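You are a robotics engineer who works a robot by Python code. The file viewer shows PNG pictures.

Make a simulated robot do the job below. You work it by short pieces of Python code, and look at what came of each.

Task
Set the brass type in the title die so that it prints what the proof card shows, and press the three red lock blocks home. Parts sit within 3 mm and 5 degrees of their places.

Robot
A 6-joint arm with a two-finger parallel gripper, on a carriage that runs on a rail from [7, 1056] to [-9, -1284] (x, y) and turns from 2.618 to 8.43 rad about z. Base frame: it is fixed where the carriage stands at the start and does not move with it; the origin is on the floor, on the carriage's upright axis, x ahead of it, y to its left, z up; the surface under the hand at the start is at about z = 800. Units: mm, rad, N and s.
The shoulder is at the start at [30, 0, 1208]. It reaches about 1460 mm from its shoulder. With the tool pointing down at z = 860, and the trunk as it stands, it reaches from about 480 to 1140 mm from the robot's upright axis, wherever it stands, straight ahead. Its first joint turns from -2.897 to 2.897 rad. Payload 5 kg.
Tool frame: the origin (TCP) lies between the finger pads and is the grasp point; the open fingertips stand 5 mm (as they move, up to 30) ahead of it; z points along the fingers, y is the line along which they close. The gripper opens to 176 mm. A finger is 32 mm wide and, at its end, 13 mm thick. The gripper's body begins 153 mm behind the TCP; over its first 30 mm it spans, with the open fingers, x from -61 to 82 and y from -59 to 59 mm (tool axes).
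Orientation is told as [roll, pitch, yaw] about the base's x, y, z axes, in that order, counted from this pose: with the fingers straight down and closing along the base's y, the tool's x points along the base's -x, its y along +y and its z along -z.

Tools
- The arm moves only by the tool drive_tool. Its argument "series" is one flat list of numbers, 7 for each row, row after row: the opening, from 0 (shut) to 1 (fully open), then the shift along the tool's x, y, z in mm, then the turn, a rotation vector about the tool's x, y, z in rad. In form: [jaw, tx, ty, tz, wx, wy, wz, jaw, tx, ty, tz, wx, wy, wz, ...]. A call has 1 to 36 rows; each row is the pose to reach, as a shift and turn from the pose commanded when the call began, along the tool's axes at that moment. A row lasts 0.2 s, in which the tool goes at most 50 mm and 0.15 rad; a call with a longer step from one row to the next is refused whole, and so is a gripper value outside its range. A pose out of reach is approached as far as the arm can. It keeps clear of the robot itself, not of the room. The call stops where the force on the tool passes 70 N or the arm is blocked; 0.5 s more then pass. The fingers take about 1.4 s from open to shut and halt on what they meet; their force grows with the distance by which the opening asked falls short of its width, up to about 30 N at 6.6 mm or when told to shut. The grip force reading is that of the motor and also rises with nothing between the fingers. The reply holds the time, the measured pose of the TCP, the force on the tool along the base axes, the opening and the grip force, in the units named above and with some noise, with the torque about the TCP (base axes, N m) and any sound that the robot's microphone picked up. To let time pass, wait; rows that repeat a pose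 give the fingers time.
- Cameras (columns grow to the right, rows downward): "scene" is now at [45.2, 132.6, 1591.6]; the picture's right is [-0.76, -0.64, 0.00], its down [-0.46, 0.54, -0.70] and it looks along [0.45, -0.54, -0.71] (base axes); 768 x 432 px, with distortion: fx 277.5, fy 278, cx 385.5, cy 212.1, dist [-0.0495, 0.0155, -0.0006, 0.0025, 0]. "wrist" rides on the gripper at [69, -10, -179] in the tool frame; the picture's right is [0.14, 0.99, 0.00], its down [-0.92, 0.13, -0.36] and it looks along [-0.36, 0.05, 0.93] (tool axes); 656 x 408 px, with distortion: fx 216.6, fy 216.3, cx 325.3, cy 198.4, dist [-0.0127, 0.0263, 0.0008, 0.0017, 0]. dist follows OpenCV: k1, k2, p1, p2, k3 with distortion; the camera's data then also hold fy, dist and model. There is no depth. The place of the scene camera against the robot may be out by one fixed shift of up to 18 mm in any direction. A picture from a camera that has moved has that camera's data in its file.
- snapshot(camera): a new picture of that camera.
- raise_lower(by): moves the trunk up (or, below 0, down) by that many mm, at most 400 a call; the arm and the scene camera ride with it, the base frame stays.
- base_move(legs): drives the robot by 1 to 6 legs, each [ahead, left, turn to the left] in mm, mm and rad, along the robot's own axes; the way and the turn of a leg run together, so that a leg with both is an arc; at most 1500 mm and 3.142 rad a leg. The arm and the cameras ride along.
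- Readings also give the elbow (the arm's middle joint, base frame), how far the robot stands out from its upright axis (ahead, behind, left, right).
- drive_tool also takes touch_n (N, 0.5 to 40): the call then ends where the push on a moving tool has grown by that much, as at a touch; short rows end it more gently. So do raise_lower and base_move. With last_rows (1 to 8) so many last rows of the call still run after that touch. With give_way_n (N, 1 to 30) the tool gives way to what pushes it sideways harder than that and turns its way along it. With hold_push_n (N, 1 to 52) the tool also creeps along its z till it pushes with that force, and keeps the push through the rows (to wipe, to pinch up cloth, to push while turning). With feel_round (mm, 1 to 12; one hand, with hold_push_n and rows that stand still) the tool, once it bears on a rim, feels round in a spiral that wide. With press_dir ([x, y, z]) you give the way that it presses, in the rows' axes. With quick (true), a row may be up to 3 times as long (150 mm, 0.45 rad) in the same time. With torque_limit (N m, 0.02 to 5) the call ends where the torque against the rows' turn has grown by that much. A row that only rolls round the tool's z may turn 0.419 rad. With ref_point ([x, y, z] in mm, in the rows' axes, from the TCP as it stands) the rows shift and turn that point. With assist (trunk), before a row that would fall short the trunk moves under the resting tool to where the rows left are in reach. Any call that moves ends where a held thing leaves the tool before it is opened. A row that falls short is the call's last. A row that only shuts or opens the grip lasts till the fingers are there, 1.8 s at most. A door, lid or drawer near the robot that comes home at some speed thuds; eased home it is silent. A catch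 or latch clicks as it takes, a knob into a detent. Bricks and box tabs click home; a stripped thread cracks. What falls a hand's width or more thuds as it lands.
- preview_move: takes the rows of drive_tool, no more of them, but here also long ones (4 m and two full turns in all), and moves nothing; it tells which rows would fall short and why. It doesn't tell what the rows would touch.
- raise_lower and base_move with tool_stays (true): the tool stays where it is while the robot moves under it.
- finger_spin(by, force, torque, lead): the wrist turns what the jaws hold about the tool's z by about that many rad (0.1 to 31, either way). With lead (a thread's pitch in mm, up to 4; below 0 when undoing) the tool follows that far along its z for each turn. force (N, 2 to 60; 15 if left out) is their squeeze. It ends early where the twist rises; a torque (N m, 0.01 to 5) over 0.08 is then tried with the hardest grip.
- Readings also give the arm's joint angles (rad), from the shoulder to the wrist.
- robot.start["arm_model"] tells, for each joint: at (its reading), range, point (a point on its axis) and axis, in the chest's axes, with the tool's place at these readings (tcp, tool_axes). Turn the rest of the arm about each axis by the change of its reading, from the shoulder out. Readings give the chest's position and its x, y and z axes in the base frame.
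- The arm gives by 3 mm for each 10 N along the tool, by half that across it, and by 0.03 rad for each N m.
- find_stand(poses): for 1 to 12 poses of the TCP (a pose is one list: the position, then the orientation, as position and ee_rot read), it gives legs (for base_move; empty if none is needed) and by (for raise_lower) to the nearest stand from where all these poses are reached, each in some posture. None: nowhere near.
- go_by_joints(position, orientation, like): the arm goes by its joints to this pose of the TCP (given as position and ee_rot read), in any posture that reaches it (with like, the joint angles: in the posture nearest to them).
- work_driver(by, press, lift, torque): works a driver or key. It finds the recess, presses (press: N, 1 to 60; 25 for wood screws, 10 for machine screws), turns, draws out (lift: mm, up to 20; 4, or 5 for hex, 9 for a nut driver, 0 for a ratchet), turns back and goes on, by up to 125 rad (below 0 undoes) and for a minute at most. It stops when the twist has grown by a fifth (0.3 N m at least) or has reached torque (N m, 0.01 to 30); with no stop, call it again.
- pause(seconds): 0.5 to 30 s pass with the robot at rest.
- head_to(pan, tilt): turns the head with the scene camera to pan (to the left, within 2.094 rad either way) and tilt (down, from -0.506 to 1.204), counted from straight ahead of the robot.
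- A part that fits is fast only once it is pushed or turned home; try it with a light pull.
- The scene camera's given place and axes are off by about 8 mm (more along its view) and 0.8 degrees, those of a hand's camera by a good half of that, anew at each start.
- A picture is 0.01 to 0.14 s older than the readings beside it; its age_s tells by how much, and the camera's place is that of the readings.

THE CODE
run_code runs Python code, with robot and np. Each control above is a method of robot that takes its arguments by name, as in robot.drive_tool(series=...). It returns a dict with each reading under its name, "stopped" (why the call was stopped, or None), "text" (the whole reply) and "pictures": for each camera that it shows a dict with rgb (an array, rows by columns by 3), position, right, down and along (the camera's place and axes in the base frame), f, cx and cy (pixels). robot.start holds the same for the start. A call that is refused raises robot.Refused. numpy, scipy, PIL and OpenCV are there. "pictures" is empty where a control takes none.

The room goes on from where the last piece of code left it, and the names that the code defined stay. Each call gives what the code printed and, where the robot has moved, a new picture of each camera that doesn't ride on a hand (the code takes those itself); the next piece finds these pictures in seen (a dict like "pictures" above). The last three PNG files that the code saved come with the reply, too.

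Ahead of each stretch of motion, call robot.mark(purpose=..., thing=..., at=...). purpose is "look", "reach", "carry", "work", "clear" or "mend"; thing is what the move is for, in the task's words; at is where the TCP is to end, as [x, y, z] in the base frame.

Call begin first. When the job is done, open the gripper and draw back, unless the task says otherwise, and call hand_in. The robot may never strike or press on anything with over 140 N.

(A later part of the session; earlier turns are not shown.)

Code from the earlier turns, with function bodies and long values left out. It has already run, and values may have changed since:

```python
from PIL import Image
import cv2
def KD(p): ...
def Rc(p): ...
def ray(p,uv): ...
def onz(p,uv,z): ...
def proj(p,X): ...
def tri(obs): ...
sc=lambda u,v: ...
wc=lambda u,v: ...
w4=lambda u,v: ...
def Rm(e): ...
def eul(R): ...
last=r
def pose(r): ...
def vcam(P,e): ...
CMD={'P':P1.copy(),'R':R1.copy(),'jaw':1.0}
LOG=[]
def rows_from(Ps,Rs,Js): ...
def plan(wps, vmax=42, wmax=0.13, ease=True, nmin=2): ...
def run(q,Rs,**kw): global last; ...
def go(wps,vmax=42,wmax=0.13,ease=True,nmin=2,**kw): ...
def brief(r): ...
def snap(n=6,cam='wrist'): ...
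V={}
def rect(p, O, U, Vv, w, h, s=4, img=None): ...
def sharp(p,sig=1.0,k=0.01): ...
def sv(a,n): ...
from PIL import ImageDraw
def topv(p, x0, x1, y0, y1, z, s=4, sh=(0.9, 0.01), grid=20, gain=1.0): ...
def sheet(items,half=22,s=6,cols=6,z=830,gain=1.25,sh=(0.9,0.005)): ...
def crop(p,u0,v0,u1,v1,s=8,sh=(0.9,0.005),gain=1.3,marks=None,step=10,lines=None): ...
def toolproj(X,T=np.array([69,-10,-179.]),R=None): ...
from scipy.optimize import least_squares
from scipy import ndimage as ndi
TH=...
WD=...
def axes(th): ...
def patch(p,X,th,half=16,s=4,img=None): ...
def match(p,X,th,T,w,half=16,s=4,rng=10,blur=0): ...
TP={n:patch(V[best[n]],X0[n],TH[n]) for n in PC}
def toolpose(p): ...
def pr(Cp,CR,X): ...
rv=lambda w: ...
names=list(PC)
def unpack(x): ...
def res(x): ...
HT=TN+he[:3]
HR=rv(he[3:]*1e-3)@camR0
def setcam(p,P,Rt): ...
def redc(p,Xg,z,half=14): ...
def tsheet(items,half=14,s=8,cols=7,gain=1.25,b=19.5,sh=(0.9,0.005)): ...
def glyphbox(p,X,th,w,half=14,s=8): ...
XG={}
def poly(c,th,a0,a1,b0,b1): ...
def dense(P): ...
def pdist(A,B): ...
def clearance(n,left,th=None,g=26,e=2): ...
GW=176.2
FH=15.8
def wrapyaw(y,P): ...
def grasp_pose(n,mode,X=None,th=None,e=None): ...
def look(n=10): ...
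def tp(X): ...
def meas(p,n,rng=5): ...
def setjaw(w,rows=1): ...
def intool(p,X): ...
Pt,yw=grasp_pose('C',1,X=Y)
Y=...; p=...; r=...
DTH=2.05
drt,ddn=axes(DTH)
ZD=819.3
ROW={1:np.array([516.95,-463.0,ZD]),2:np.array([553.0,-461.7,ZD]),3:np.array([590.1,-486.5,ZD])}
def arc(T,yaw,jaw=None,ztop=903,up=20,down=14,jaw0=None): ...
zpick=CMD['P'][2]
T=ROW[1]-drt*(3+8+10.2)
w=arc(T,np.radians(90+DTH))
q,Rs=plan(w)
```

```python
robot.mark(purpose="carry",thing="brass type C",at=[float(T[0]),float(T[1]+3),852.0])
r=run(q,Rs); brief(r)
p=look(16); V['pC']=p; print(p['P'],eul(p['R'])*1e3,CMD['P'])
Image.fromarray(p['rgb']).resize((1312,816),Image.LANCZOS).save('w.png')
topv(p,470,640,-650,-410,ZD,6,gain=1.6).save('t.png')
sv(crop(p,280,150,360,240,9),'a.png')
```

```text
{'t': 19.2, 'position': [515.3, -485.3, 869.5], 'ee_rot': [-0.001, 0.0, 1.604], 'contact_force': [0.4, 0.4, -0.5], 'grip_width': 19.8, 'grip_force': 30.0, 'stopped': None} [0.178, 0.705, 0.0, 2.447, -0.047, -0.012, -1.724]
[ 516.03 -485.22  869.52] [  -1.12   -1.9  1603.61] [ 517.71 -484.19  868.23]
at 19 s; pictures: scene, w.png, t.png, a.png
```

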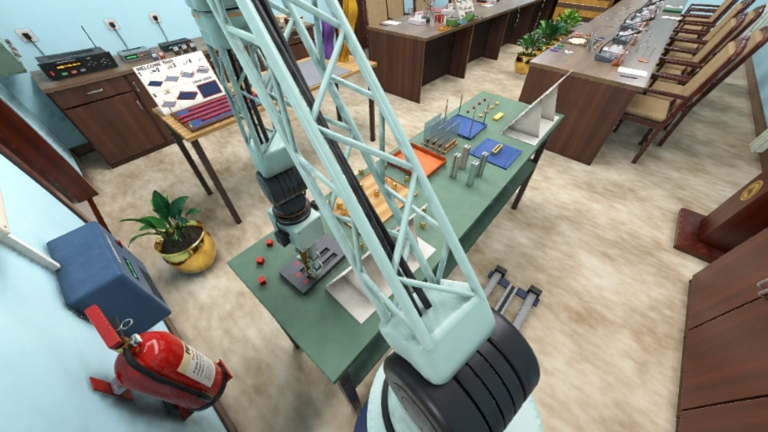

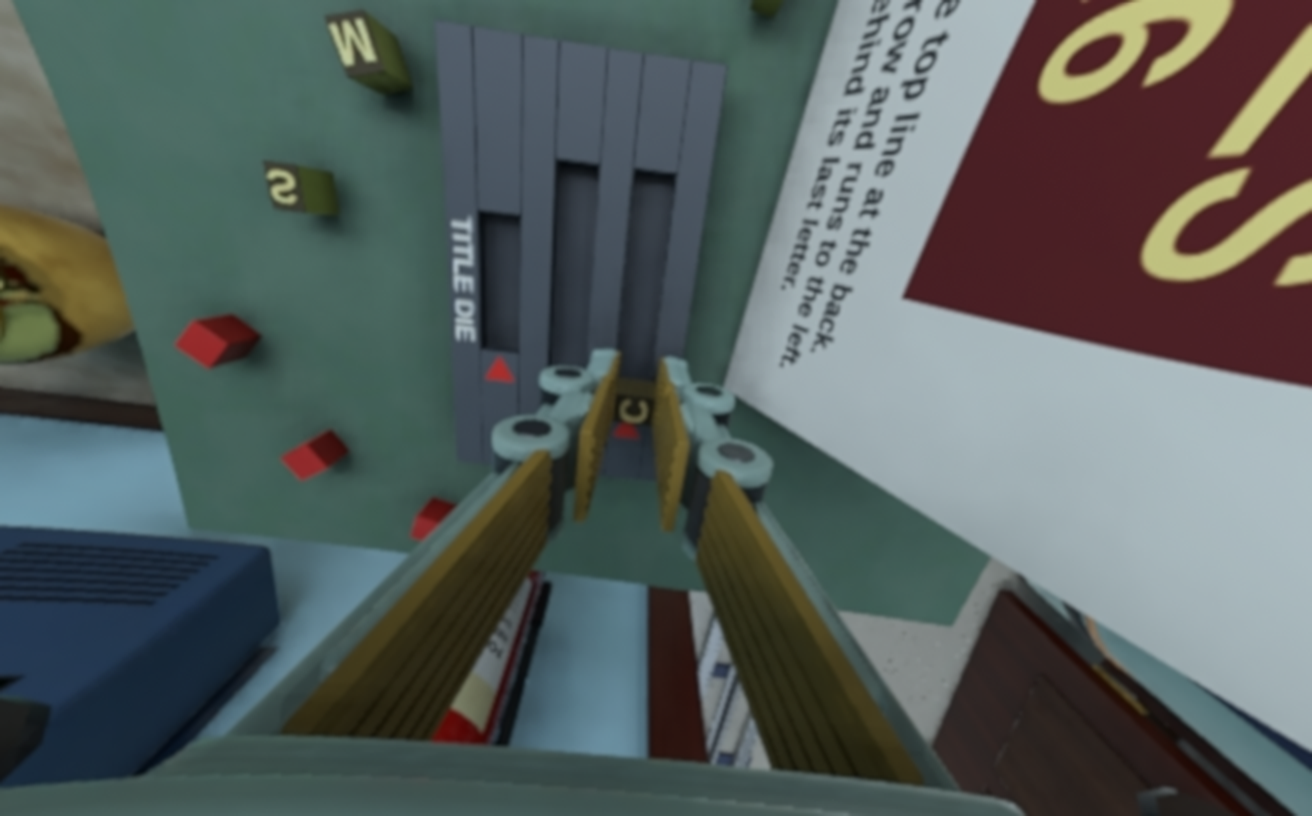

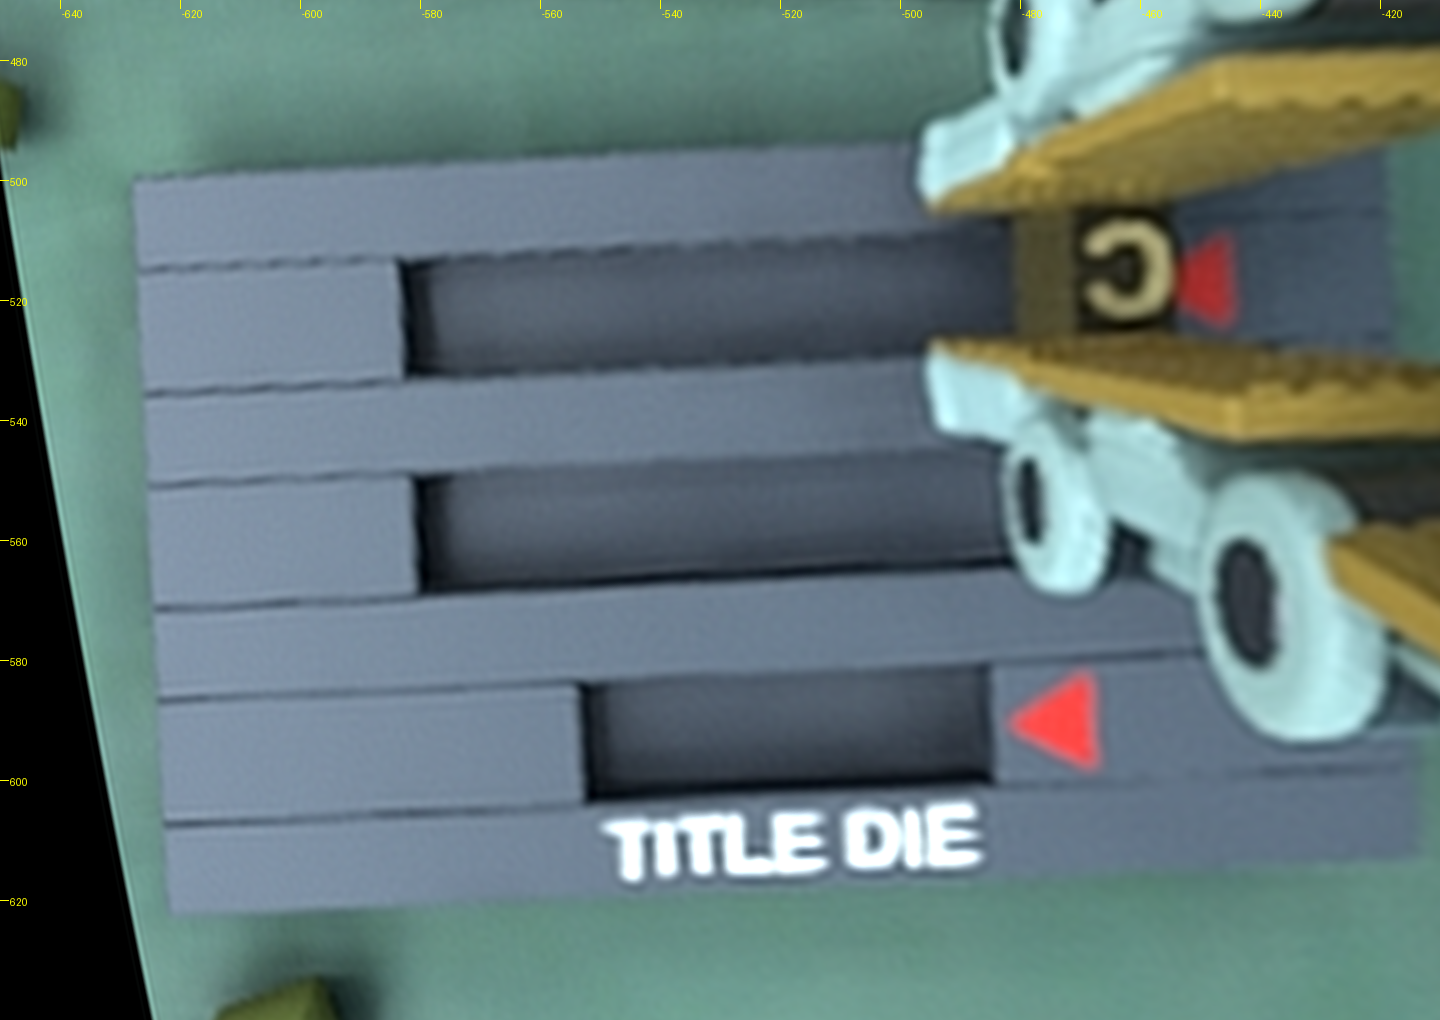

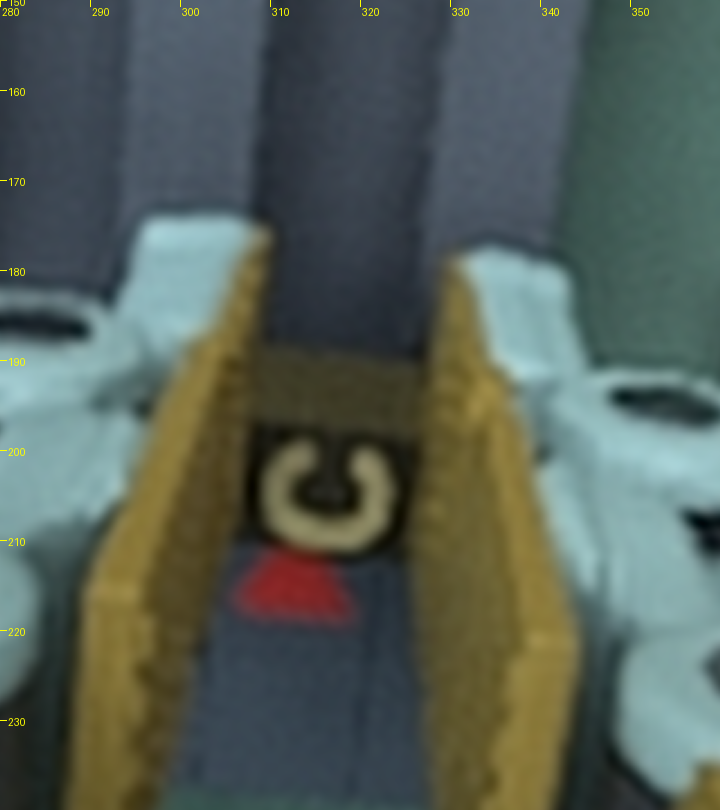

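```python
DO=np.array([517.0,-463.0,ZD])   # die frame: a along drt (0 = start wall of rows 1,2), b along ddn (0 = middle of row 1)
def D2W(a,b,z=0): return DO+np.multiply.outer(np.asarray(a,float),drt)+np.multiply.outer(np.asarray(b,float),ddn)+np.multiply.outer(np.asarray(z,float),[0,0,1.])
def W2D(X): d=np.asarray(X)-DO; return np.stack([d@drt,d@ddn,d[...,2]],-1)
def sample(p,X,img=None):
    uv=pr(np.array(p['position']),Rc(p),X.reshape(-1,3)); img=p['rgbf'] if img is None else img
    out=np.stack([ndi.map_coordinates(img[...,c],[uv[:,1],uv[:,0]],order=3,mode='nearest',prefilter=False) for c in range(3)],-1)
    return out.reshape(X.shape[:-1]+(3,)),uv.reshape(X.shape[:-1]+(2,))
def spl(p):
    if 'spl' not in p: p['spl']=np.stack([ndi.spline_filter(p['rgbf'][...,c].astype(float),3) for c in range(3)],-1)
    return p['spl']
def edge(p,kind,axis,c,t0,t1,pol=1,rng=2.2,z=0):
    # axis 'b': edge at b=c running along a in [t0,t1]; axis 'a' the other way
    o=np.arange(-rng-1.5,rng+1.51,0.1); t=np.linspace(t0,t1,14)
    T_,O_=np.meshgrid(t,c+o,indexing='ij')
    X=D2W(T_,O_,z) if axis=='b' else D2W(O_,T_,z)
    I,uv=sample(p,X,spl(p)); I=I.mean(0)
    f=I.mean(1) if kind!='chroma' else (I[:,2]+I[:,0])/2-I[:,1]
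    g=ndi.gaussian_filter1d(f,5,order=2)*100 if kind=='seam' else pol*ndi.gaussian_filter1d(f,4,order=1)*10
    ok=np.abs(o)<=rng; i=np.argmax(np.where(ok,g,-1e9))
    if abs(o[i])>rng-0.15: return None,0,uv
    d=0.5*(g[i-1]-g[i+1])/(g[i-1]-2*g[i]+g[i+1])
    return c+o[i]+d*0.1,g[i],uv
np.set_printoptions(precision=2)
for k in range(3):
    for sgn in(-1,1):
        c=36*k+sgn*10.5
        print('seam',c,np.array([edge(p,'seam','b',c,a,a+10)[0] or np.nan for a in(-160,-148,-136)]),'step',np.array([edge(p,'lum','b',c,a,a+10,pol=sgn)[0] or np.nan for a in((-116,-100,-85,-70,-55,-45) if k<2 else(-86,-70,-55,-40))]))
print('back',np.array([edge(p,'chroma','b',-25,a,a+10,pol=1,rng=3)[0] or np.nan for a in range(-160,-40,20)]))
print('front',np.array([edge(p,'chroma','b',97,a,a+10,pol=-1,rng=3)[0] or np.nan for a in range(-160,40,20)]))
print('left',np.array([edge(p,'chroma','a',-164,b,b+10,pol=1,rng=3)[0] or np.nan for b in range(-22,90,15)]))
print('right',np.array([edge(p,'chroma','a',45,b,b+8,pol=-1,rng=3)[0] or np.nan for b in (-6,80,86)]))
print('ends',[edge(p,'lum','a',c,b-7,b+7,pol=pol,rng=3)[0] for c,b,pol in((-120,0,-1),(-120,36,-1),(-93,72,-1),(-25,72,1))])
for v in('card','t1'):
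    print(v,[edge(V[v],'lum','a',c,b-7,b+7,pol=pol,rng=3.5)[0] for c,b,pol in((-120,0,-1),(0,0,1),(-120,36,-1),(0,36,1),(-93,72,-1),(-25,72,1))],[edge(V[v],'chroma','a',c,0,70,pol=pol,rng=3.5)[0] for c,pol in((-165,1),(44,-1))])
```

```text
seam -10.5 [nan nan nan] step [-8.53 -8.94 -9.18 -9.26 -9.29 -9.42]
seam 10.5 [ nan  nan 12.5] step [12.33 12.22 12.   11.98 11.74 11.52]
seam 25.5 [nan nan nan] step [27.49 27.04 26.89 26.89 26.81 26.65]
seam 46.5 [nan nan nan] step [48.2  48.12 47.79 47.68 47.45 47.42]
seam 61.5 [nan nan nan] step [62.84 62.86 62.8  62.63]
seam 82.5 [  nan   nan 84.41] step [83.87 83.3  83.31   nan]
back [-23.51 -24.   -24.24 -24.44 -24.82 -24.95]
front [  nan   nan 99.64 99.53 99.07 99.13 99.07 98.76 98.38 98.03]
left [-164.36 -164.18 -163.91 -163.72 -163.69 -163.46 -163.28 -163.02]
right [45.46 46.38 46.54]
ends [np.float64(-120.22805562060206), np.float64(-119.35208634275733), np.float64(-92.91312536742542), np.float64(-24.074539866184256)]
card [np.float64(-121.87401835340056), np.float64(-0.49512878956667794), np.float64(-120.97033506709442), np.float64(-0.21214272107764878), np.float64(-94.72894106752344), np.float64(-26.24781601980883)] [np.float64(-166.48707349095497), np.float64(44.217565910718115)]
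t1 [np.float64(-121.04905093195312), np.float64(-0.26982936862763307), np.float64(-120.42818700975842), np.float64(-0.17998264631482852), np.float64(-93.82011780215088), np.float64(-26.139763638442844)] [np.float64(-165.47487359756408), np.float64(43.36143721000089)]
at 19 s; pictures: none, as the robot has not moved
```

```python
DO=DO+ddn*0.58; DTH=2.65; drt,ddn=axes(DTH)
SL={1:(-120.7,0.0,0.0),2:(-120.7,0.0,36.0),3:(-94.6,-26.1,72.0)}
def model_edges():
    E=[]
    for k,(a0,a1,b) in SL.items():
        for sgn in(-1,1):
            for a in np.arange(a0+3,a1-12,12): E.append(('lum','b',b+sgn*10.5,a,a+10,sgn,k))
            for a in np.arange(-162,a0-12,12): E.append(('seam','b',b+sgn*10.5,a,a+11,1,0))
            for a in np.arange(a1+3,32,12): E.append(('seam','b',b+sgn*10.5,a,a+11,1,0))
        for bb in(-7,0): E.append(('lum','a',a0,b+bb,b+bb+7,-1,k)); E.append(('lum','a',a1,b+bb,b+bb+7,1,k))
    for a in np.arange(-162,32,14): E.append(('chroma','b',-25.5,a,a+12,1,0)); E.append(('chroma','b',97.5,a,a+12,-1,0))
    for b in np.arange(-22,85,13): E.append(('chroma','a',-165.3,b,b+11,1,0)); E.append(('chroma','a',44.6,b,b+11,-1,0))
    return E
FM=np.zeros((408,656),np.uint8)
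cv2.fillPoly(FM,[np.array([(288,169),(312,171),(311,186),(329,188),(327,174),(350,175),(352,186),(372,190),(373,212),(392,225),(392,250),(490,395),(490,408),(90,408),(105,362),(240,235),(240,208),(264,200),(264,180),(288,178)],np.int32)],1); FM[362:]=1
SET=[]   # set pieces: dicts n,row,a (middle),w
def occl(p):
    m=FM.copy()
    for s in SET:
        b=SL[s['row']][2]; X=np.array([D2W(s['a']+i*(s['w']/2+1),b+j*11.3,z) for i in(-1,1) for j in(-1,1) for z in(0,15)])
        cv2.fillConvexPoly(m,cv2.convexHull(np.round(proj(p,X)).astype(np.int32)),1)
    return m
def fitdie(p,show=False,it=3):
    P0,Rt0=p.get('P0',p['P']),p.get('R0',p['R']); p['P0'],p['R0']=P0,Rt0; x=np.zeros(6); setcam(p,P0,Rt0)
    for k in range(it):
        m=occl(p); ob=[]; cb=W2D(p['position'])
        for kind,ax,c,t0,t1,pol,row in model_edges():
            v,g,uv=edge(p,kind,ax,c,t0,t1,pol,rng=(3.2,1.6,1.2)[min(k,2)])
            if v is None or uv.min()<1 or uv[...,0].max()>654 or uv[...,1].max()>406: continue
            ui=np.round(uv[:,np.abs(np.linspace(-1,1,uv.shape[1]))<0.7]).astype(int)
            if m[ui[...,1],ui[...,0]].any(): continue
            if g<{'seam':1.5,'lum':3,'chroma':2}[kind]: continue
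            if kind=='chroma' and (cb[0 if ax=='a' else 1]-c)*pol<-2: continue   # side face in view
            t=(t0+t1)/2; X=D2W(t,v) if ax=='b' else D2W(v,t)
            ob.append((proj(p,X)[0],ax,c,kind,t))
        uv=np.array([o[0] for o in ob]); K,D=KD(p); nn=np.c_[cv2.undistortPoints(uv.reshape(-1,1,2),K,D).reshape(-1,2),np.ones(len(uv))]
        isb=np.array([o[1]=='b' for o in ob]); cs=np.array([o[2] for o in ob]); sg=np.array([{'seam':.15,'lum':.25,'chroma':.25}[o[3]] for o in ob])
        def rs(x,raw=False):
            Rt=rv(x[3:]*1e-3)@Rt0; C=P0+x[:3]+Rt@HT; d=nn@(Rt@HR).T; X=W2D(C+d*((ZD-C[2])/d[:,2])[:,None])
            e=np.where(isb,X[:,1],X[:,0])-cs
            return e if raw else np.r_[e/sg,x[:3]/np.array([1,1,.7]),x[3:]/np.array([1.5,1.5,3])]
        so=least_squares(rs,x,loss='soft_l1'); x=so.x; setcam(p,P0+x[:3],rv(x[3:]*1e-3)@Rt0)
    e=rs(x,True); p['fit']=dict(x=x,n=len(ob),na=int((~isb).sum()),rms=float(np.sqrt(np.mean(e**2))))
    if show:
        for key in sorted({(o[1],o[2],o[3]) for o in ob}):
            s=[i for i,o in enumerate(ob) if (o[1],o[2],o[3])==key]; print(key,e[s])
    return p['fit']
print(fitdie(p,True)); print(p['P'],eul(p['R'])*1e3,W2D(p['P']))
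```

```text
('a', -165.3, 'chroma') [0.11 0.11 0.19 0.23 0.11 0.11 0.19 0.12 0.23]
('a', -120.7, 'lum') [-0.54 -0.53 -0.13 -0.08]
('a', -94.6, 'lum') [-0.25 -0.15]
('a', -26.1, 'lum') [-0.11 -0.06]
('b', -25.5, 'chroma') [-0.36 -0.54 -0.48 -0.55 -0.52 -0.51 -0.63 -0.6 ]
('b', -10.5, 'lum') [ 0.19  0.07 -0.09 -0.05 -0.09  0.08]
('b', -10.5, 'seam') [0.25 0.26 0.31]
('b', 10.5, 'lum') [-0.06  0.05  0.06  0.03  0.14  0.07]
('b', 10.5, 'seam') [-0.03 -0.02 -0.07]
('b', 25.5, 'lum') [ 0.12 -0.26 -0.01 -0.15  0.05  0.13]
('b', 25.5, 'seam') [0.22 0.19 0.13]
('b', 46.5, 'lum') [-0.21 -0.13 -0.19 -0.3  -0.22 -0.29 -0.19]
('b', 46.5, 'seam') [-0.03 -0.13 -0.01]
('b', 61.5, 'lum') [-0.05 -0.41  0.01  0.03  0.02]
('b', 61.5, 'seam') [0.01 0.03 0.24 0.33 0.22 0.22 0.13]
('b', 82.5, 'lum') [-0.3  -0.67 -0.49]
('b', 82.5, 'seam') [-0.19 -0.01 -0.26 -0.24 -0.08 -0.15  0.03]
('b', 97.5, 'chroma') [ 0.09  0.3   0.2   0.13  0.24  0.24  0.08  0.23  0.28  0.28  0.23 -0.    0.24 -0.07]
{'x': array([ 0.06, -0.94, -0.56, -3.  ,  0.18, -1.06]), 'n': 98, 'na': 17, 'rms': 0.2506688417003245}
[ 516.09 -486.16  868.96] [  -0.84    1.09 1602.55] [-23.09  -2.56  49.66]
at 19 s; pictures: none, as the robot has not moved
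```

```python
def model_edges():
    E=[]
    for k,(a0,a1,b) in SL.items():
        for sgn in(-1,1):
            for a in np.arange(a0+3,a1-12,12): E.append(('lum','b',b+sgn*10.4,a,a+10,sgn,k))
            for a in np.arange(-162,a0-12,12): E.append(('seam','b',b+sgn*10.35,a,a+11,1,0))
            for a in np.arange(a1+3,32,12): E.append(('seam','b',b+sgn*10.35,a,a+11,1,0))
        for bb in(-7,0): E.append(('lum','a',a0,b+bb,b+bb+7,-1,k)); E.append(('lum','a',a1,b+bb,b+bb+7,1,k))
    for a in np.arange(-162,32,14): E.append(('chroma','b',-26.0,a,a+12,1,0)); E.append(('chroma','b',97.8,a,a+12,-1,0))
    for b in np.arange(-22,85,13): E.append(('chroma','a',-165.1,b,b+11,1,0)); E.append(('chroma','a',44.4,b,b+11,-1,0))
    return E
SL={1:(-120.9,0.0,0.0),2:(-120.9,0.0,36.0),3:(-94.7,-26.2,72.0)}
print(fitdie(p),W2D(p['P']))
def toolsample(p,X):
    uv=tp(X.reshape(-1,3)); img=spl(p)
    return np.stack([ndi.map_coordinates(img[...,c],[uv[:,1],uv[:,0]],order=3,mode='nearest',prefilter=False) for c in range(3)],-1).reshape(X.shape[:-1]+(3,))
def pads(p,x0=5,x1=12,g=10):
    out=[]
    for sg in(-1,1):
        o=np.arange(-4,4.01,.1); xx,oo=np.meshgrid(np.linspace(x0,x1,10),o,indexing='ij')
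        I=toolsample(p,np.stack([xx,sg*(g+oo),xx*0+30],-1)).mean(0); f=(I[:,0]+I[:,1])/2-I[:,2]
        gr=ndi.gaussian_filter1d(f,4,order=1); i=np.argmax(gr[10:-10])+10; out.append(sg*(g+o[i]))
    return out
print(pads(p),pads(p,2,7),pads(V['gC1']),pads(V['gC0'],g=14.6),pads(V['hC'],g=14.6))
def foot(p,xt,zt=43.0,yt=0.0): return W2D(p['P']+p['R']@np.array([xt,yt,zt]))
print('foot',foot(p,-10.2))
```

```text
{'x': array([ 0.03, -0.92, -0.35, -1.74, -0.35, -1.51]), 'n': 99, 'na': 17, 'rms': 0.14403146799016164} [-23.07  -2.58  49.87]
[np.float64(-9.600000000000003), np.float64(9.700000000000003)] [np.float64(-10.100000000000003), np.float64(9.800000000000004)] [np.float64(-9.600000000000003), np.float64(9.800000000000004)] [np.float64(-14.600000000000003), np.float64(14.700000000000003)] [np.float64(-15.000000000000004), np.float64(14.600000000000003)]
foot [-12.86  -2.37   6.88]
at 19 s; pictures: none, as the robot has not moved
```

```python
def dmove(da=0,db=0,dz=0,dyaw=0,vmax=14,nmin=2,ease=True,**kw):
    T=CMD['P']+drt*da+ddn*db+np.array([0,0,dz]); return go([(*T,CMD['yaw']+dyaw)],vmax=vmax,nmin=nmin,ease=ease,**kw)
def dyaw_of(p,mode): return (np.radians(90*mode+DTH)-eul(p['R'])[2]+np.pi)%(2*np.pi)-np.pi
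f=foot(p,-10.2); print(dyaw_of(p,1))
r=dmove(da=-11.5-f[0],db=-f[1],dz=3-f[2],dyaw=dyaw_of(p,1)); brief(r)
p=look(16); V['pC2']=p; print(fitdie(p),W2D(p['P']),eul(p['R'])*1e3,'cmd',W2D(CMD['P'])); print('foot',foot(p,-10.2),dyaw_of(p,1))
sv(crop(p,280,150,360,240,9),'a.png')
```

```text
0.014948404059151432
{'t': 20.1, 'position': [519.4, -484.1, 864.1], 'ee_rot': [0.002, -0.002, 1.617], 'contact_force': [0.6, 0.3, -0.1], 'grip_width': 19.8, 'grip_force': 29.7, 'stopped': None} [0.173, 0.716, 0.0, 2.44, -0.058, -0.01, -1.724]
{'x': array([ 1.66,  0.16,  0.17, -1.07, -0.51, -0.99]), 'n': 100, 'na': 16, 'rms': 0.15665633765883769} [-21.42   1.05  45.38] [   3.72   -1.29 1618.95] cmd [-19.83   1.52  45.05]
foot [-11.17   0.87   2.39] -0.0018988986511416783
at 20 s; pictures: scene, a.png
```

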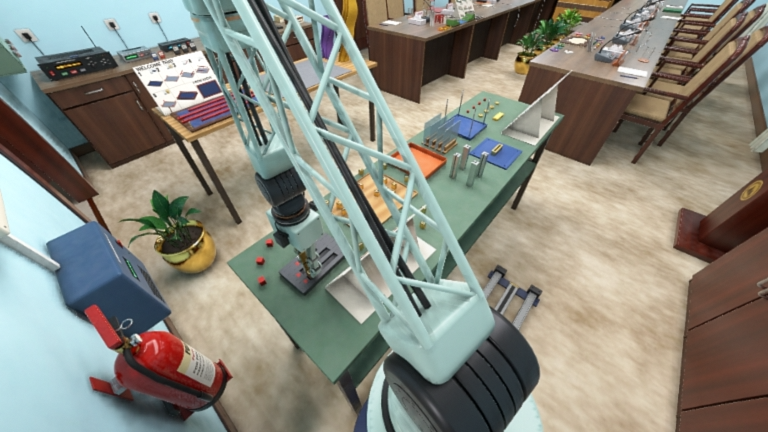

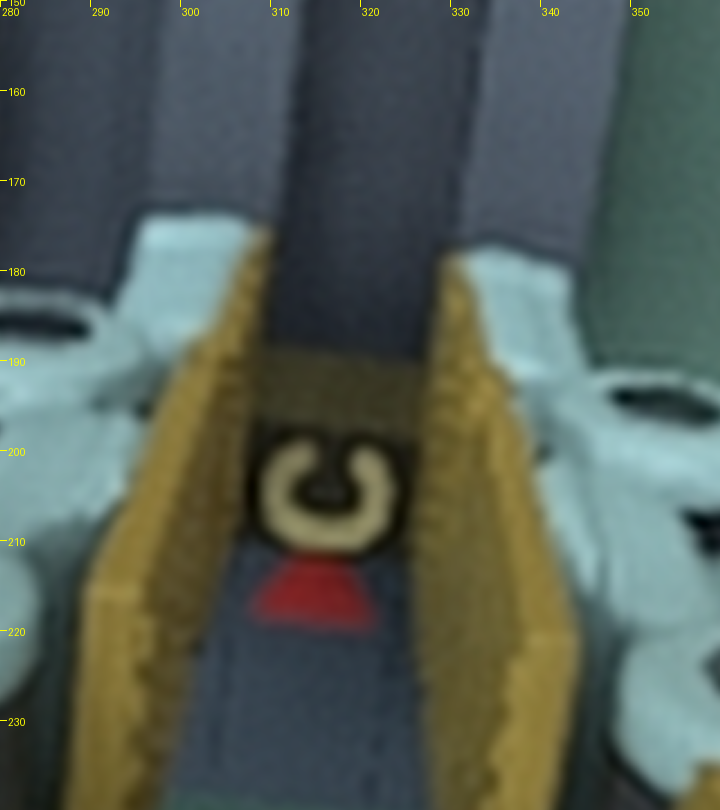

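```python
f=foot(p,-10.2)
r=dmove(db=-f[1],dz=-1.2); brief(r)
p=look(16); V['pC3']=p; print(fitdie(p),W2D(p['P']),eul(p['R'])*1e3,'cmd',W2D(CMD['P'])); print('foot',foot(p,-10.2),dyaw_of(p,1))
```

```text
{'t': 20.7, 'position': [517.5, -484.2, 864.3], 'ee_rot': [0.0, -0.002, 1.617], 'contact_force': [1.2, 0.0, -0.6], 'grip_width': 19.8, 'grip_force': 29.3, 'stopped': None} [0.173, 0.716, 0.0, 2.443, -0.059, -0.017, -1.723]
{'x': array([ 0.85,  0.17, -1.39, -2.25, -0.41,  1.04]), 'n': 96, 'na': 15, 'rms': 0.12965130828897065} [-20.99  -0.35  44.63] [  -0.3     0.52 1618.81] cmd [-19.83   0.65  43.85]
foot [-10.81  -0.35   1.62] -0.0017654223720344753
at 21 s; pictures: scene
```

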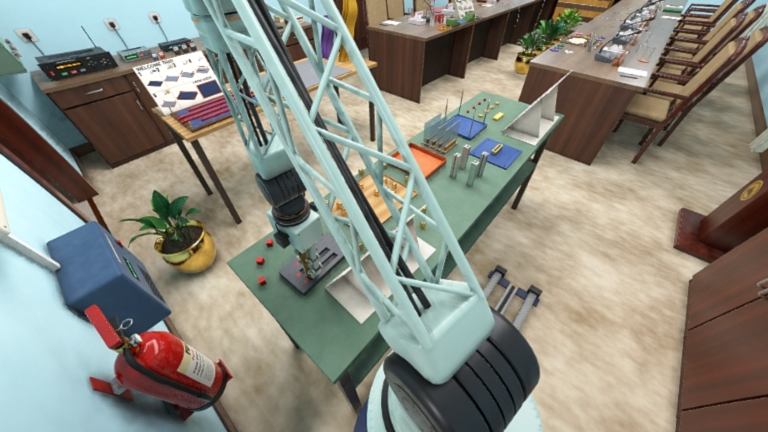

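```python
def line(steps,**kw):
    # steps: list of cumulative (da,db,dz[,jaw mm]) from the commanded pose
    q=np.array([list(CMD['P']+drt*s[0]+ddn*s[1]+np.array([0,0,s[2]]))+[CMD['yaw'],(s[3]/GW if len(s)>3 else CMD['jaw'])] for s in steps])
    return run(q,[CMD['R']]*len(q),**kw)
c0=dict(CMD)
r=line([(0,0.25,-1),(0,0.25,-2.5),(0,0.25,-4.5),(0,0.25,-7),(0,0.25,-9)],touch_n=4); print(r['text'])
p=look(16); V['pC4']=p; print(fitdie(p),W2D(p['P']),eul(p['R'])*1e3,'cmd',W2D(CMD['P'])); print('foot',foot(p,-10.2),dyaw_of(p,1))
sv(crop(p,280,150,360,240,9),'a.png')
```

```text
t: 22.2
position: [518.4, -482.5, 854.2]
ee_rot: [0.002, -0.002, 1.617]
contact_force: [-0.5, 0.3, -0.2]
moment: [-0.03, -0.03, 0.0]
grip_width: 19.8
grip_force: 29.3
joint angles: [0.171, 0.737, 0.0, 2.442, -0.026, -0.033, -1.754]
elbow: [491.9, -479.7, 1658.3]
joints allow a turn about the tool's z of: [5.236, -1.571]
trunk travel left (down, up): [-175.0, 175.0]
robot x, y, heading: [-1.5, -404.6, 0.007]
stands out: [600.0, 247.0, 1691.0, 1113.0]
chest position: [-3.3, -403.0, 1206.7]
chest axes: [[1.0, 0.0088, 0.0001], [-0.0088, 1.0, 0.0], [-0.0001, 0.0, 1.0]]
head pan, tilt: [-0.871, 0.789]
{'x': array([ 0.43,  0.52,  0.03, -1.38, -0.13,  0.35]), 'n': 98, 'na': 13, 'rms': 0.1305242040174596} [-20.36   0.28  35.28] [   1.43   -0.53 1618.35] cmd [-19.83   0.9   34.85]
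foot [-10.14   0.2   -7.72] -0.0012984157116786577
at 22 s; pictures: scene, a.png
```

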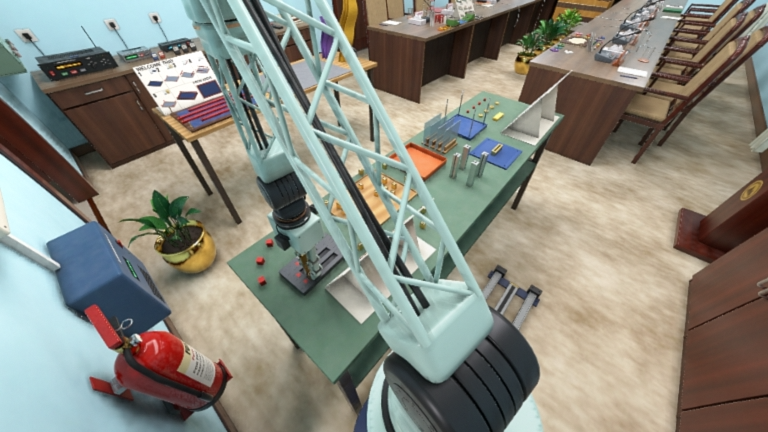

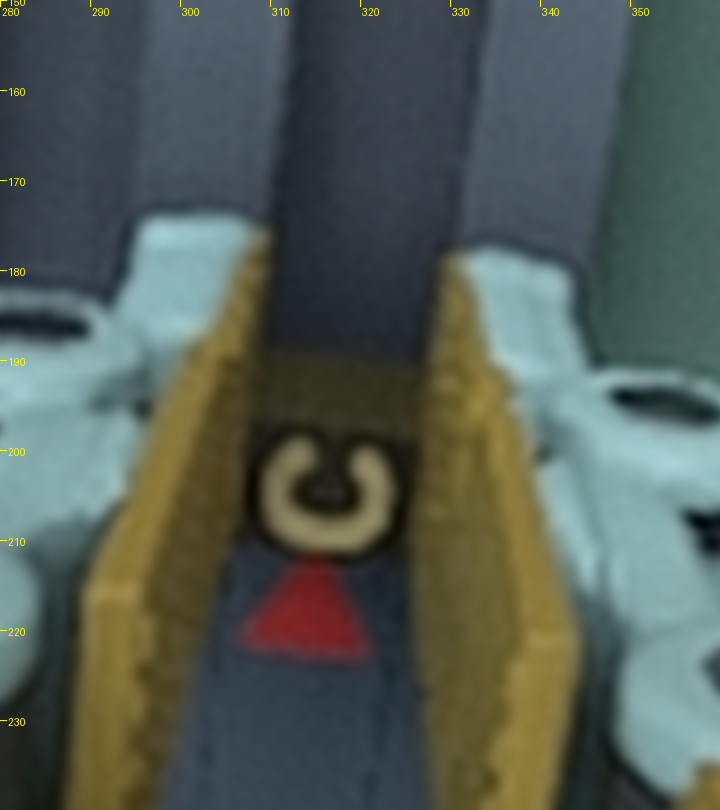

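```python
r=line([(1.3,0,-0.4),(2.4,0,-0.9),(2.5,0,-1.6),(2.5,0,-1.6),(2.5,0,-1.6)],touch_n=6); print(r['text'][:330])
p=look(16); V['pC5']=p; print(fitdie(p),W2D(p['P']),eul(p['R'])*1e3,'cmd',W2D(CMD['P'])); print('foot',foot(p,-10.2),dyaw_of(p,1))
print(r.keys())
```

```text
STOPPED stopped in row 3: the force on the tool changed by as much as was asked; the commanded pose now lies on the row's line, as far along as the tool got
t: 23.3
position: [518.8, -480.7, 853.1]
ee_rot: [0.002, 0.0, 1.617]
contact_force: [-0.3, 0.4, -0.6]
moment: [0.01, 0.01, 0.04]
grip_width: 19.8
grip_force: 29.1
joint angles: [0.166, 0.737, 0.0, 2.442, -0.014, -0.035, -1.763]
elbow: [493.6, -475.6, 1658.6]
joints allow a turn about the tool's z of: [5.236, -1.571]
trunk travel
{'x': array([ 0.35, -0.03, -0.72, -0.87, -0.4 ,  1.77]), 'n': 96, 'na': 13, 'rms': 0.14933898317105868} [-18.2   -0.03  34.5 ] [   0.97    0.72 1619.39] cmd [-17.76   0.4   33.8 ]
foot [-8.03 -0.09 -8.5 ] -0.0023453151972256947
dict_keys(['stopped', 'text', 't', 'position', 'ee_rot', 'contact_force', 'moment', 'grip_width', 'grip_force', 'joint angles', 'elbow', "joints allow a turn about the tool's z of", 'trunk travel left (down, up)', 'robot x, y, heading', 'stands out', 'chest position', 'chest axes', 'head pan, tilt', 'stopped in row 3', 'pictures'])
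at 23 s; pictures: scene
```

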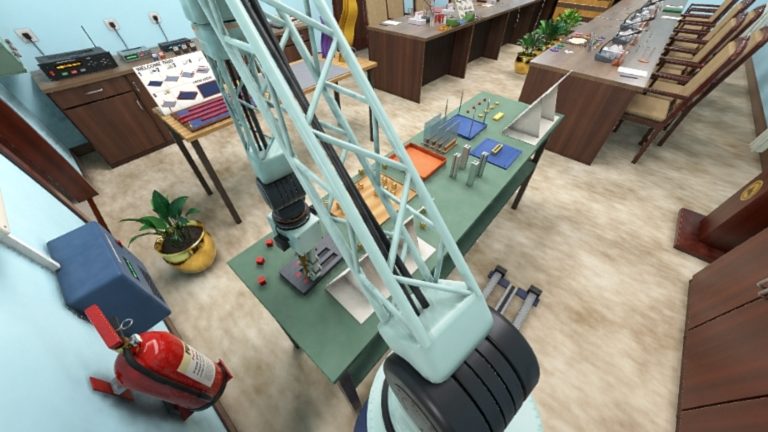

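```python
CMD.update(R=c0['R'],yaw=c0['yaw'],P=c0['P']+drt*2.3+ddn*0.25+np.array([0,0,-9-0.9]))
import re
def run(q,Rs,**kw):
    global last
    i=0
    while i<len(q):
        j=min(len(q),i+36); P0=CMD['P'].copy()
        r=robot.drive_tool(series=rows_from(q[i:j,:3],Rs[i:j],q[i:j,4]),**kw)
        last=r; LOG.append(r['text'])
        if r['stopped']:
            print('STOPPED',r['stopped']); m=re.search(r'row (\d+)',r['stopped']); k=i+int(m.group(1))-1 if m else j-1
            A=P0 if k==i else q[k-1,:3]; B=q[k,:3]; d=B-A; Pm=np.array(r['position'])
            t=((Pm-A)@d)/(d@d) if d@d>1e-6 else 1.0
            CMD.update(P=A+np.clip(t,-1,1)*d,R=Rs[k],jaw=q[k,4],yaw=q[k,3]); return r
        CMD.update(P=q[j-1,:3].copy(),R=Rs[j-1],jaw=q[j-1,4],yaw=q[j-1,3]); i=j
    return r
r=line([(0,0,-0.6),(0,0,-1.2),(0,0,-1.8),(0,0,-1.8)],touch_n=3); print(r['text'][:200])
p=look(16); V['pC6']=p; print(fitdie(p),W2D(p['P']),eul(p['R'])*1e3,'cmd',W2D(CMD['P'])); print('foot',foot(p,-10.2),dyaw_of(p,1))
```

```text
STOPPED stopped in row 4: the force on the tool changed by as much as was asked; the commanded pose now lies on the row's line, as far along as the tool got
t: 24.6
position: [518.1, -480.4, 854.9]
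ee_rot: [0.002, -0.002, 1.617]
contact_force: [0.9, 0.4, 0.1]
moment: [-0.03, -0.03, 0.0]
grip_width: 19.8
grip_force: 29.7
joint angles: [0.166, 0.737, 0.0, 2
{'x': array([ 0.19,  1.03, -0.03, -1.07, -0.58,  1.15]), 'n': 98, 'na': 13, 'rms': 0.16201253940509014} [-17.49  -0.1   34.36] [   0.03    1.32 1618.62] cmd [-17.53   0.9   32.15]
foot [-7.35 -0.12 -8.65] -0.0015687612200179224
at 25 s; pictures: scene
```

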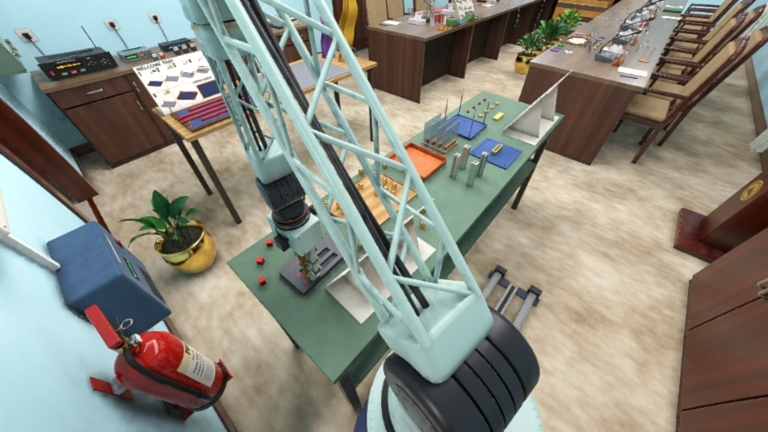

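```python
CMD['P'][2]=ZD+33.9
def prof(p,z,x0=-26,x1=12,ys=(-9,-7.5,7.5,9)):
    o=np.arange(x0,x1,.1); yy,oo=np.meshgrid(np.array(ys,float),o,indexing='ij')
    return o,toolsample(p,np.stack([oo,yy,oo*0+z],-1)).mean(0)
for v,ys in(('gC0',(-8.5,-8,8,8.5)),('gC0',(-5,-3,0,3,5)),('pC',(-8.5,-8,8,8.5)),('pC',(-5,-3,0,3,5))):
    o,I=prof(V[v],20.8,ys=ys); print(v,ys)
    print(' '.join('%.0f:%d,%d,%d'%(o[i],*I[i]) for i in range(0,len(o),10)))
```

```text
gC0 (-8.5, -8, 8, 8.5)
-26:52,72,68 -25:52,72,67 -24:52,72,67 -23:52,71,67 -22:52,71,66 -21:51,70,65 -20:51,69,64 -19:50,66,61 -18:47,59,55 -17:43,52,47 -16:43,48,42 -15:44,47,41 -14:44,48,40 -13:44,48,39 -12:45,48,39 -11:46,49,40 -10:46,48,39 -9:44,46,37 -8:40,42,35 -7:37,40,33 -6:35,38,33 -5:34,37,32 -4:34,37,31 -3:33,37,28 -2:33,39,25 -1:33,40,24 0:33,40,23 1:31,39,22 2:30,37,22 3:28,36,22 4:26,34,22 5:23,32,24 6:22,31,26 7:22,32,28 8:23,33,31 9:25,35,33 10:26,38,35 11:28,40,37
gC0 (-5, -3, 0, 3, 5)
-26:55,75,71 -25:55,75,70 -24:54,75,70 -23:54,74,70 -22:54,74,69 -21:54,74,69 -20:54,72,67 -19:54,69,62 -18:56,67,57 -17:72,77,61 -16:97,99,76 -15:114,114,87 -14:112,111,84 -13:97,96,72 -12:81,81,61 -11:73,73,55 -10:72,72,55 -9:77,76,59 -8:85,84,65 -7:88,87,68 -6:79,79,62 -5:62,62,48 -4:45,47,35 -3:37,41,28 -2:35,41,24 -1:34,41,22 0:33,41,20 1:32,39,19 2:31,38,18 3:29,37,18 4:27,34,19 5:25,32,21 6:23,31,25 7:22,32,28 8:23,33,31 9:25,36,34 10:27,39,36 11:29,41,39
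pC (-8.5, -8, 8, 8.5)
-26:44,42,49 -25:48,41,47 -24:49,40,46 -23:48,39,45 -22:45,39,44 -21:41,39,44 -20:38,38,43 -19:36,37,40 -18:31,33,33 -17:27,28,24 -16:25,25,18 -15:26,25,15 -14:27,25,14 -13:28,26,14 -12:29,26,13 -11:29,27,14 -10:30,28,15 -9:30,27,14 -8:28,26,14 -7:26,25,14 -6:26,24,14 -5:27,25,14 -4:31,29,17 -3:40,37,22 -2:48,44,27 -1:51,48,29 0:51,48,28 1:51,48,28 2:51,48,28 3:50,46,28 4:48,45,29 5:44,42,29 6:39,38,29 7:37,37,30 8:37,38,33 9:38,39,35 10:39,40,36 11:40,42,38
pC (-5, -3, 0, 3, 5)
-26:60,41,46 -25:72,38,42 -24:79,34,37 -23:81,32,34 -22:80,31,33 -21:76,31,34 -20:70,32,33 -19:62,32,31 -18:56,36,30 -17:61,50,37 -16:75,70,51 -15:86,84,60 -14:86,84,59 -13:74,73,50 -12:61,60,41 -11:55,54,37 -10:56,54,38 -9:61,59,42 -8:68,66,47 -7:69,67,49 -6:61,59,43 -5:46,45,31 -4:35,34,23 -3:37,36,24 -2:43,42,28 -1:47,45,30 0:47,45,29 1:47,45,29 2:47,45,29 3:47,45,30 4:45,44,32 5:41,42,34 6:35,37,35 7:30,34,37 8:29,34,39 9:29,35,41 10:30,36,42 11:31,36,43
at 25 s; pictures: none, as the robot has not moved
```

```python
XR={n:XG[n]+np.array([0.5,0,0]) for n in names}
def release(n,w=23.2,up=17):
    robot.mark(purpose="clear",thing=thing(n),at=list(map(float,CMD['P']+[0,0,up])))
    r=setjaw(w); return r
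def thing(n): return "red lock block" if n.startswith('L') else "brass type "+n[0]
def reach(n,mode,g=28,bias=0,hover=21,e=None,up=18,ztop=888):
    P,yw=grasp_pose(n,mode,e=e); P=P+axes(TH[n])[1]*bias
    robot.mark(purpose="reach",thing=thing(n),at=list(map(float,P)))
    w=arc(P+[0,0,hover],yw,g/GW,ztop=ztop,up=up,down=8)
    q,Rs=plan(w); r=run(q,Rs); brief(r)
    p=look(); V['h'+n]=p; Y,c=meas(p,n); print('seen',n,(Y-XG[n])[:2],round(c,2),'in tool',intool(p,Y),'yaw err',round(np.degrees(yw-eul(p['R'])[2]+np.pi)%360-180,2))
    return p
def hoverpic(p,n,extra=[]):
    a=np.array(crop(p,265,140,375,240,7)); b=tsheet([(m,p,meas(p,m)[0],TH[m],WD[m]) for m in [n]+extra],half=17,s=10,cols=2,gain=1.5)
    H=max(a.shape[0],b.shape[0]); pad=lambda x:np.pad(x,((0,H-x.shape[0]),(0,0),(0,0)))
    sv(np.hstack([pad(a),pad(b)]),'a.png')
r=release('C'); brief(r)
p=look(16); V['rC']=p; print(fitdie(p),W2D(p['P']))
ZG=ZD+34.4-18.8   # height of a set letter's face
Y,c=match(p,D2W(-7.7,0,ZG-ZD),DTH,TP['C'],16,rng=4); print('C at',W2D(Y),c)
sv(crop(p,280,150,360,240,9),'b.png')
SET.append(dict(n='C',row=1,a=W2D(Y)[0],w=15.5))
p=reach('A',1,g=26,bias=1.2); hoverpic(p,'A',['B','Ta','Nb'])
```

```text
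{'t': 25.1, 'position': [518.0, -480.4, 854.9], 'ee_rot': [0.002, 0.0, 1.617], 'contact_force': [0.0, 0.5, -0.4], 'grip_width': 22.9, 'grip_force': 0.1, 'stopped': None} [0.166, 0.737, 0.0, 2.443, -0.017, -0.037, -1.758]
{'x': array([ 0.19,  1.03,  0.02, -0.71, -0.43,  1.  ]), 'n': 98, 'na': 13, 'rms': 0.1706777590425547} [-17.5   -0.17  34.4 ]
C at [-7.96 -0.05 15.6 ] 0.9561982
{'t': 28.2, 'position': [622.2, -913.2, 870.0], 'ee_rot': [0.0, -0.006, 1.865], 'contact_force': [0.4, 0.8, -0.9], 'grip_width': 25.1, 'grip_force': 0.1, 'stopped': None} [0.719, 0.862, 0.0, 1.785, 0.005, 0.497, -2.578]
seen A [ 0.44 -1.74] 0.92 in tool [-8.85 -1.65 39.81] yaw err 0.21
at 28 s; pictures: scene, b.png, a.png
```

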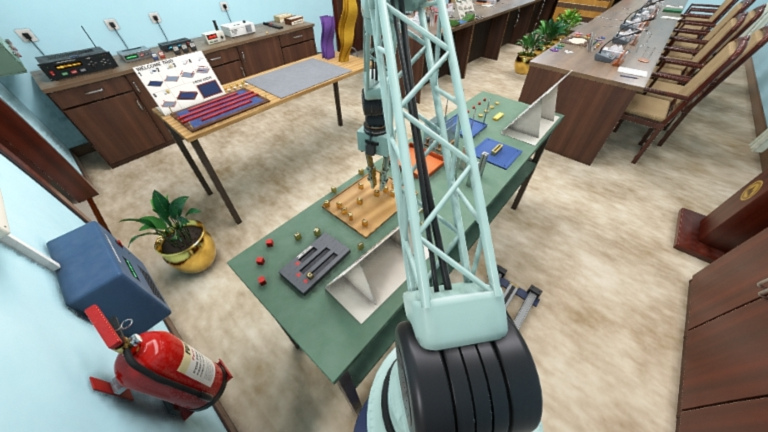

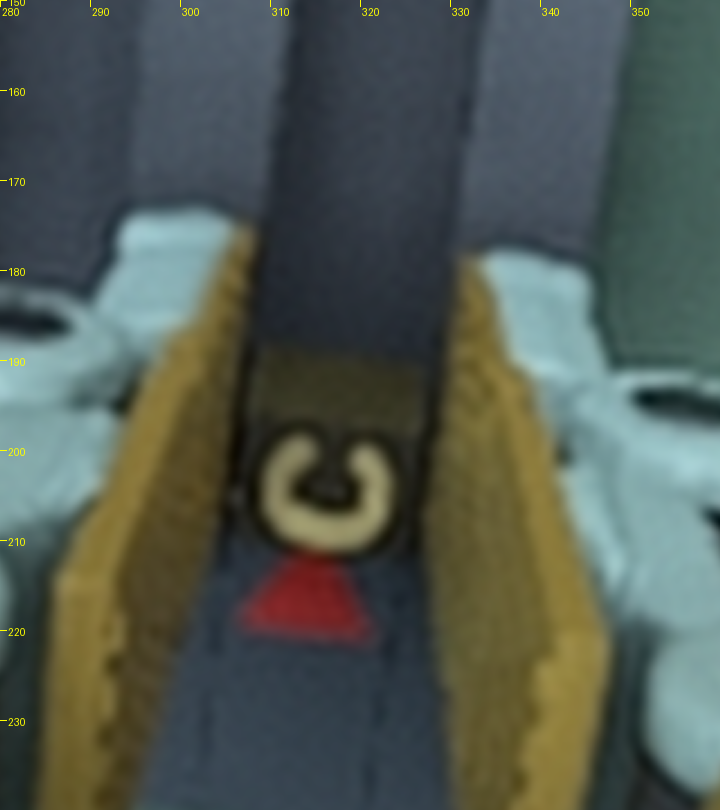

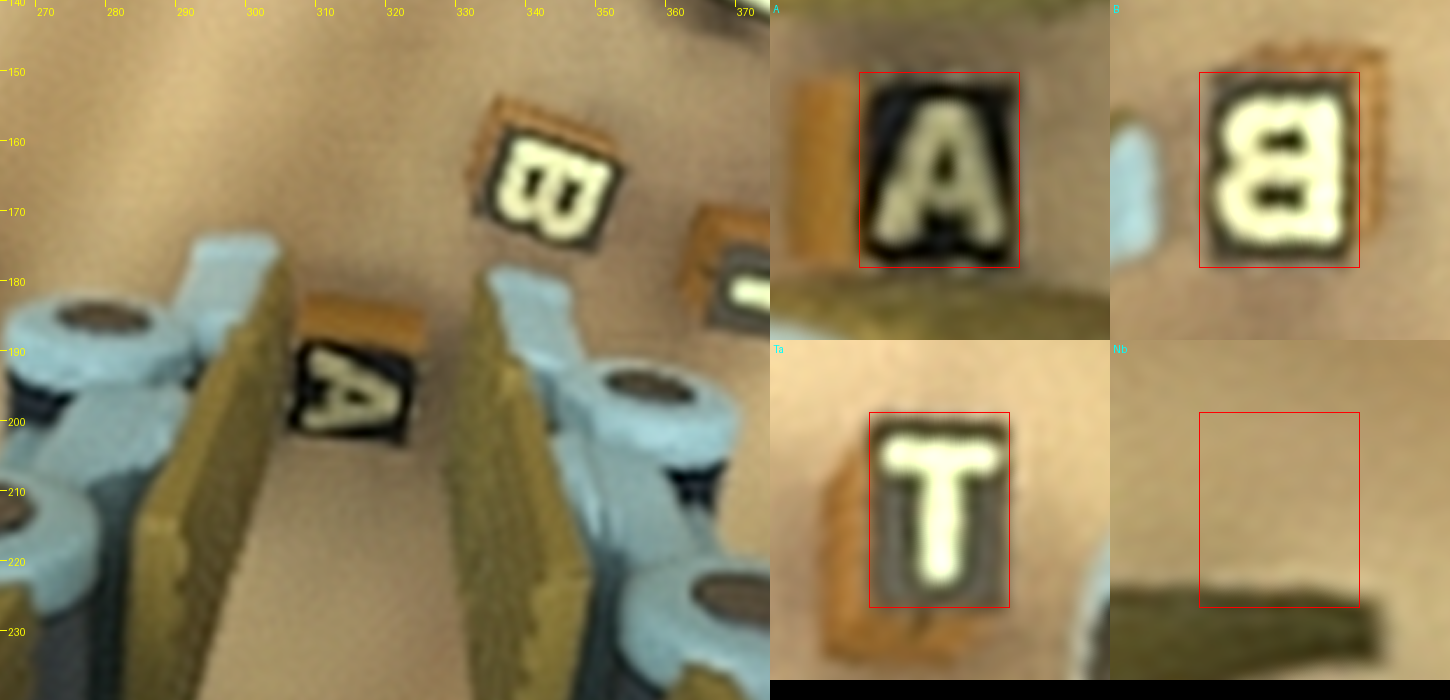

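```python
def approach(p,n,mode,above=0,bias=0,e=None,g=None,touch=5):
    Y,c=meas(p,n); Pt,yw=grasp_pose(n,mode,X=Y,e=e); Pt=Pt+axes(TH[n])[1]*bias
    T=CMD['P'].copy(); T[:2]+=(Pt-p['P'])[:2]; T[2]=Pt[2]+above-0.4
    j=CMD['jaw'] if g is None else g/GW
    dz=CMD['P'][2]-T[2]
    w=[(T[0],T[1],T[2],yw,j)] if dz<15 else [(T[0],T[1],CMD['P'][2]-7,yw,j),(T[0],T[1],T[2],yw,j)]
    r=go(w,vmax=7,**({'touch_n':touch} if above<11 else {})); brief(r)
    p=look(); Y,c=meas(p,n); print('in tool',intool(p,Y),round(c,2)); return p,r
p,r=approach(p,'A',1,above=12,bias=1.0)
def fingers_top(p,n,others,g):
    # top view at the letters' height with the fingers' footprint drawn in
    X=XG[n]; h=40; s=9; im=topv(p,X[0]-h,X[0]+h,X[1]-h-10,X[1]+h+10,X[2]-1.5,s,grid=0,gain=1.4); d=ImageDraw.Draw(im)
    for sg in(-1,1):
        F=[p['P']+p['R']@np.array([a,sg*b,30]) for a,b in((-16,g/2),(16,g/2),(16,g/2+13.5),(-16,g/2+13.5),(-16,g/2))]
        d.line([((f[1]-X[1]+h+10)*s,(f[0]-X[0]+h)*s) for f in F],fill='red')
    return np.array(im)
sv(fingers_top(p,'A',[],r['grip_width']),'a.png')
```

```text
{'t': 29.0, 'position': [624.6, -913.0, 861.4], 'ee_rot': [-0.001, -0.002, 1.862], 'contact_force': [-0.5, 0.7, -0.3], 'grip_width': 25.1, 'grip_force': 0.1, 'stopped': None} [0.714, 0.876, 0.0, 1.784, 0.0, 0.485, -2.569]
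in tool [-8.5   0.77 29.93] 0.9
at 29 s; pictures: scene, a.png
```

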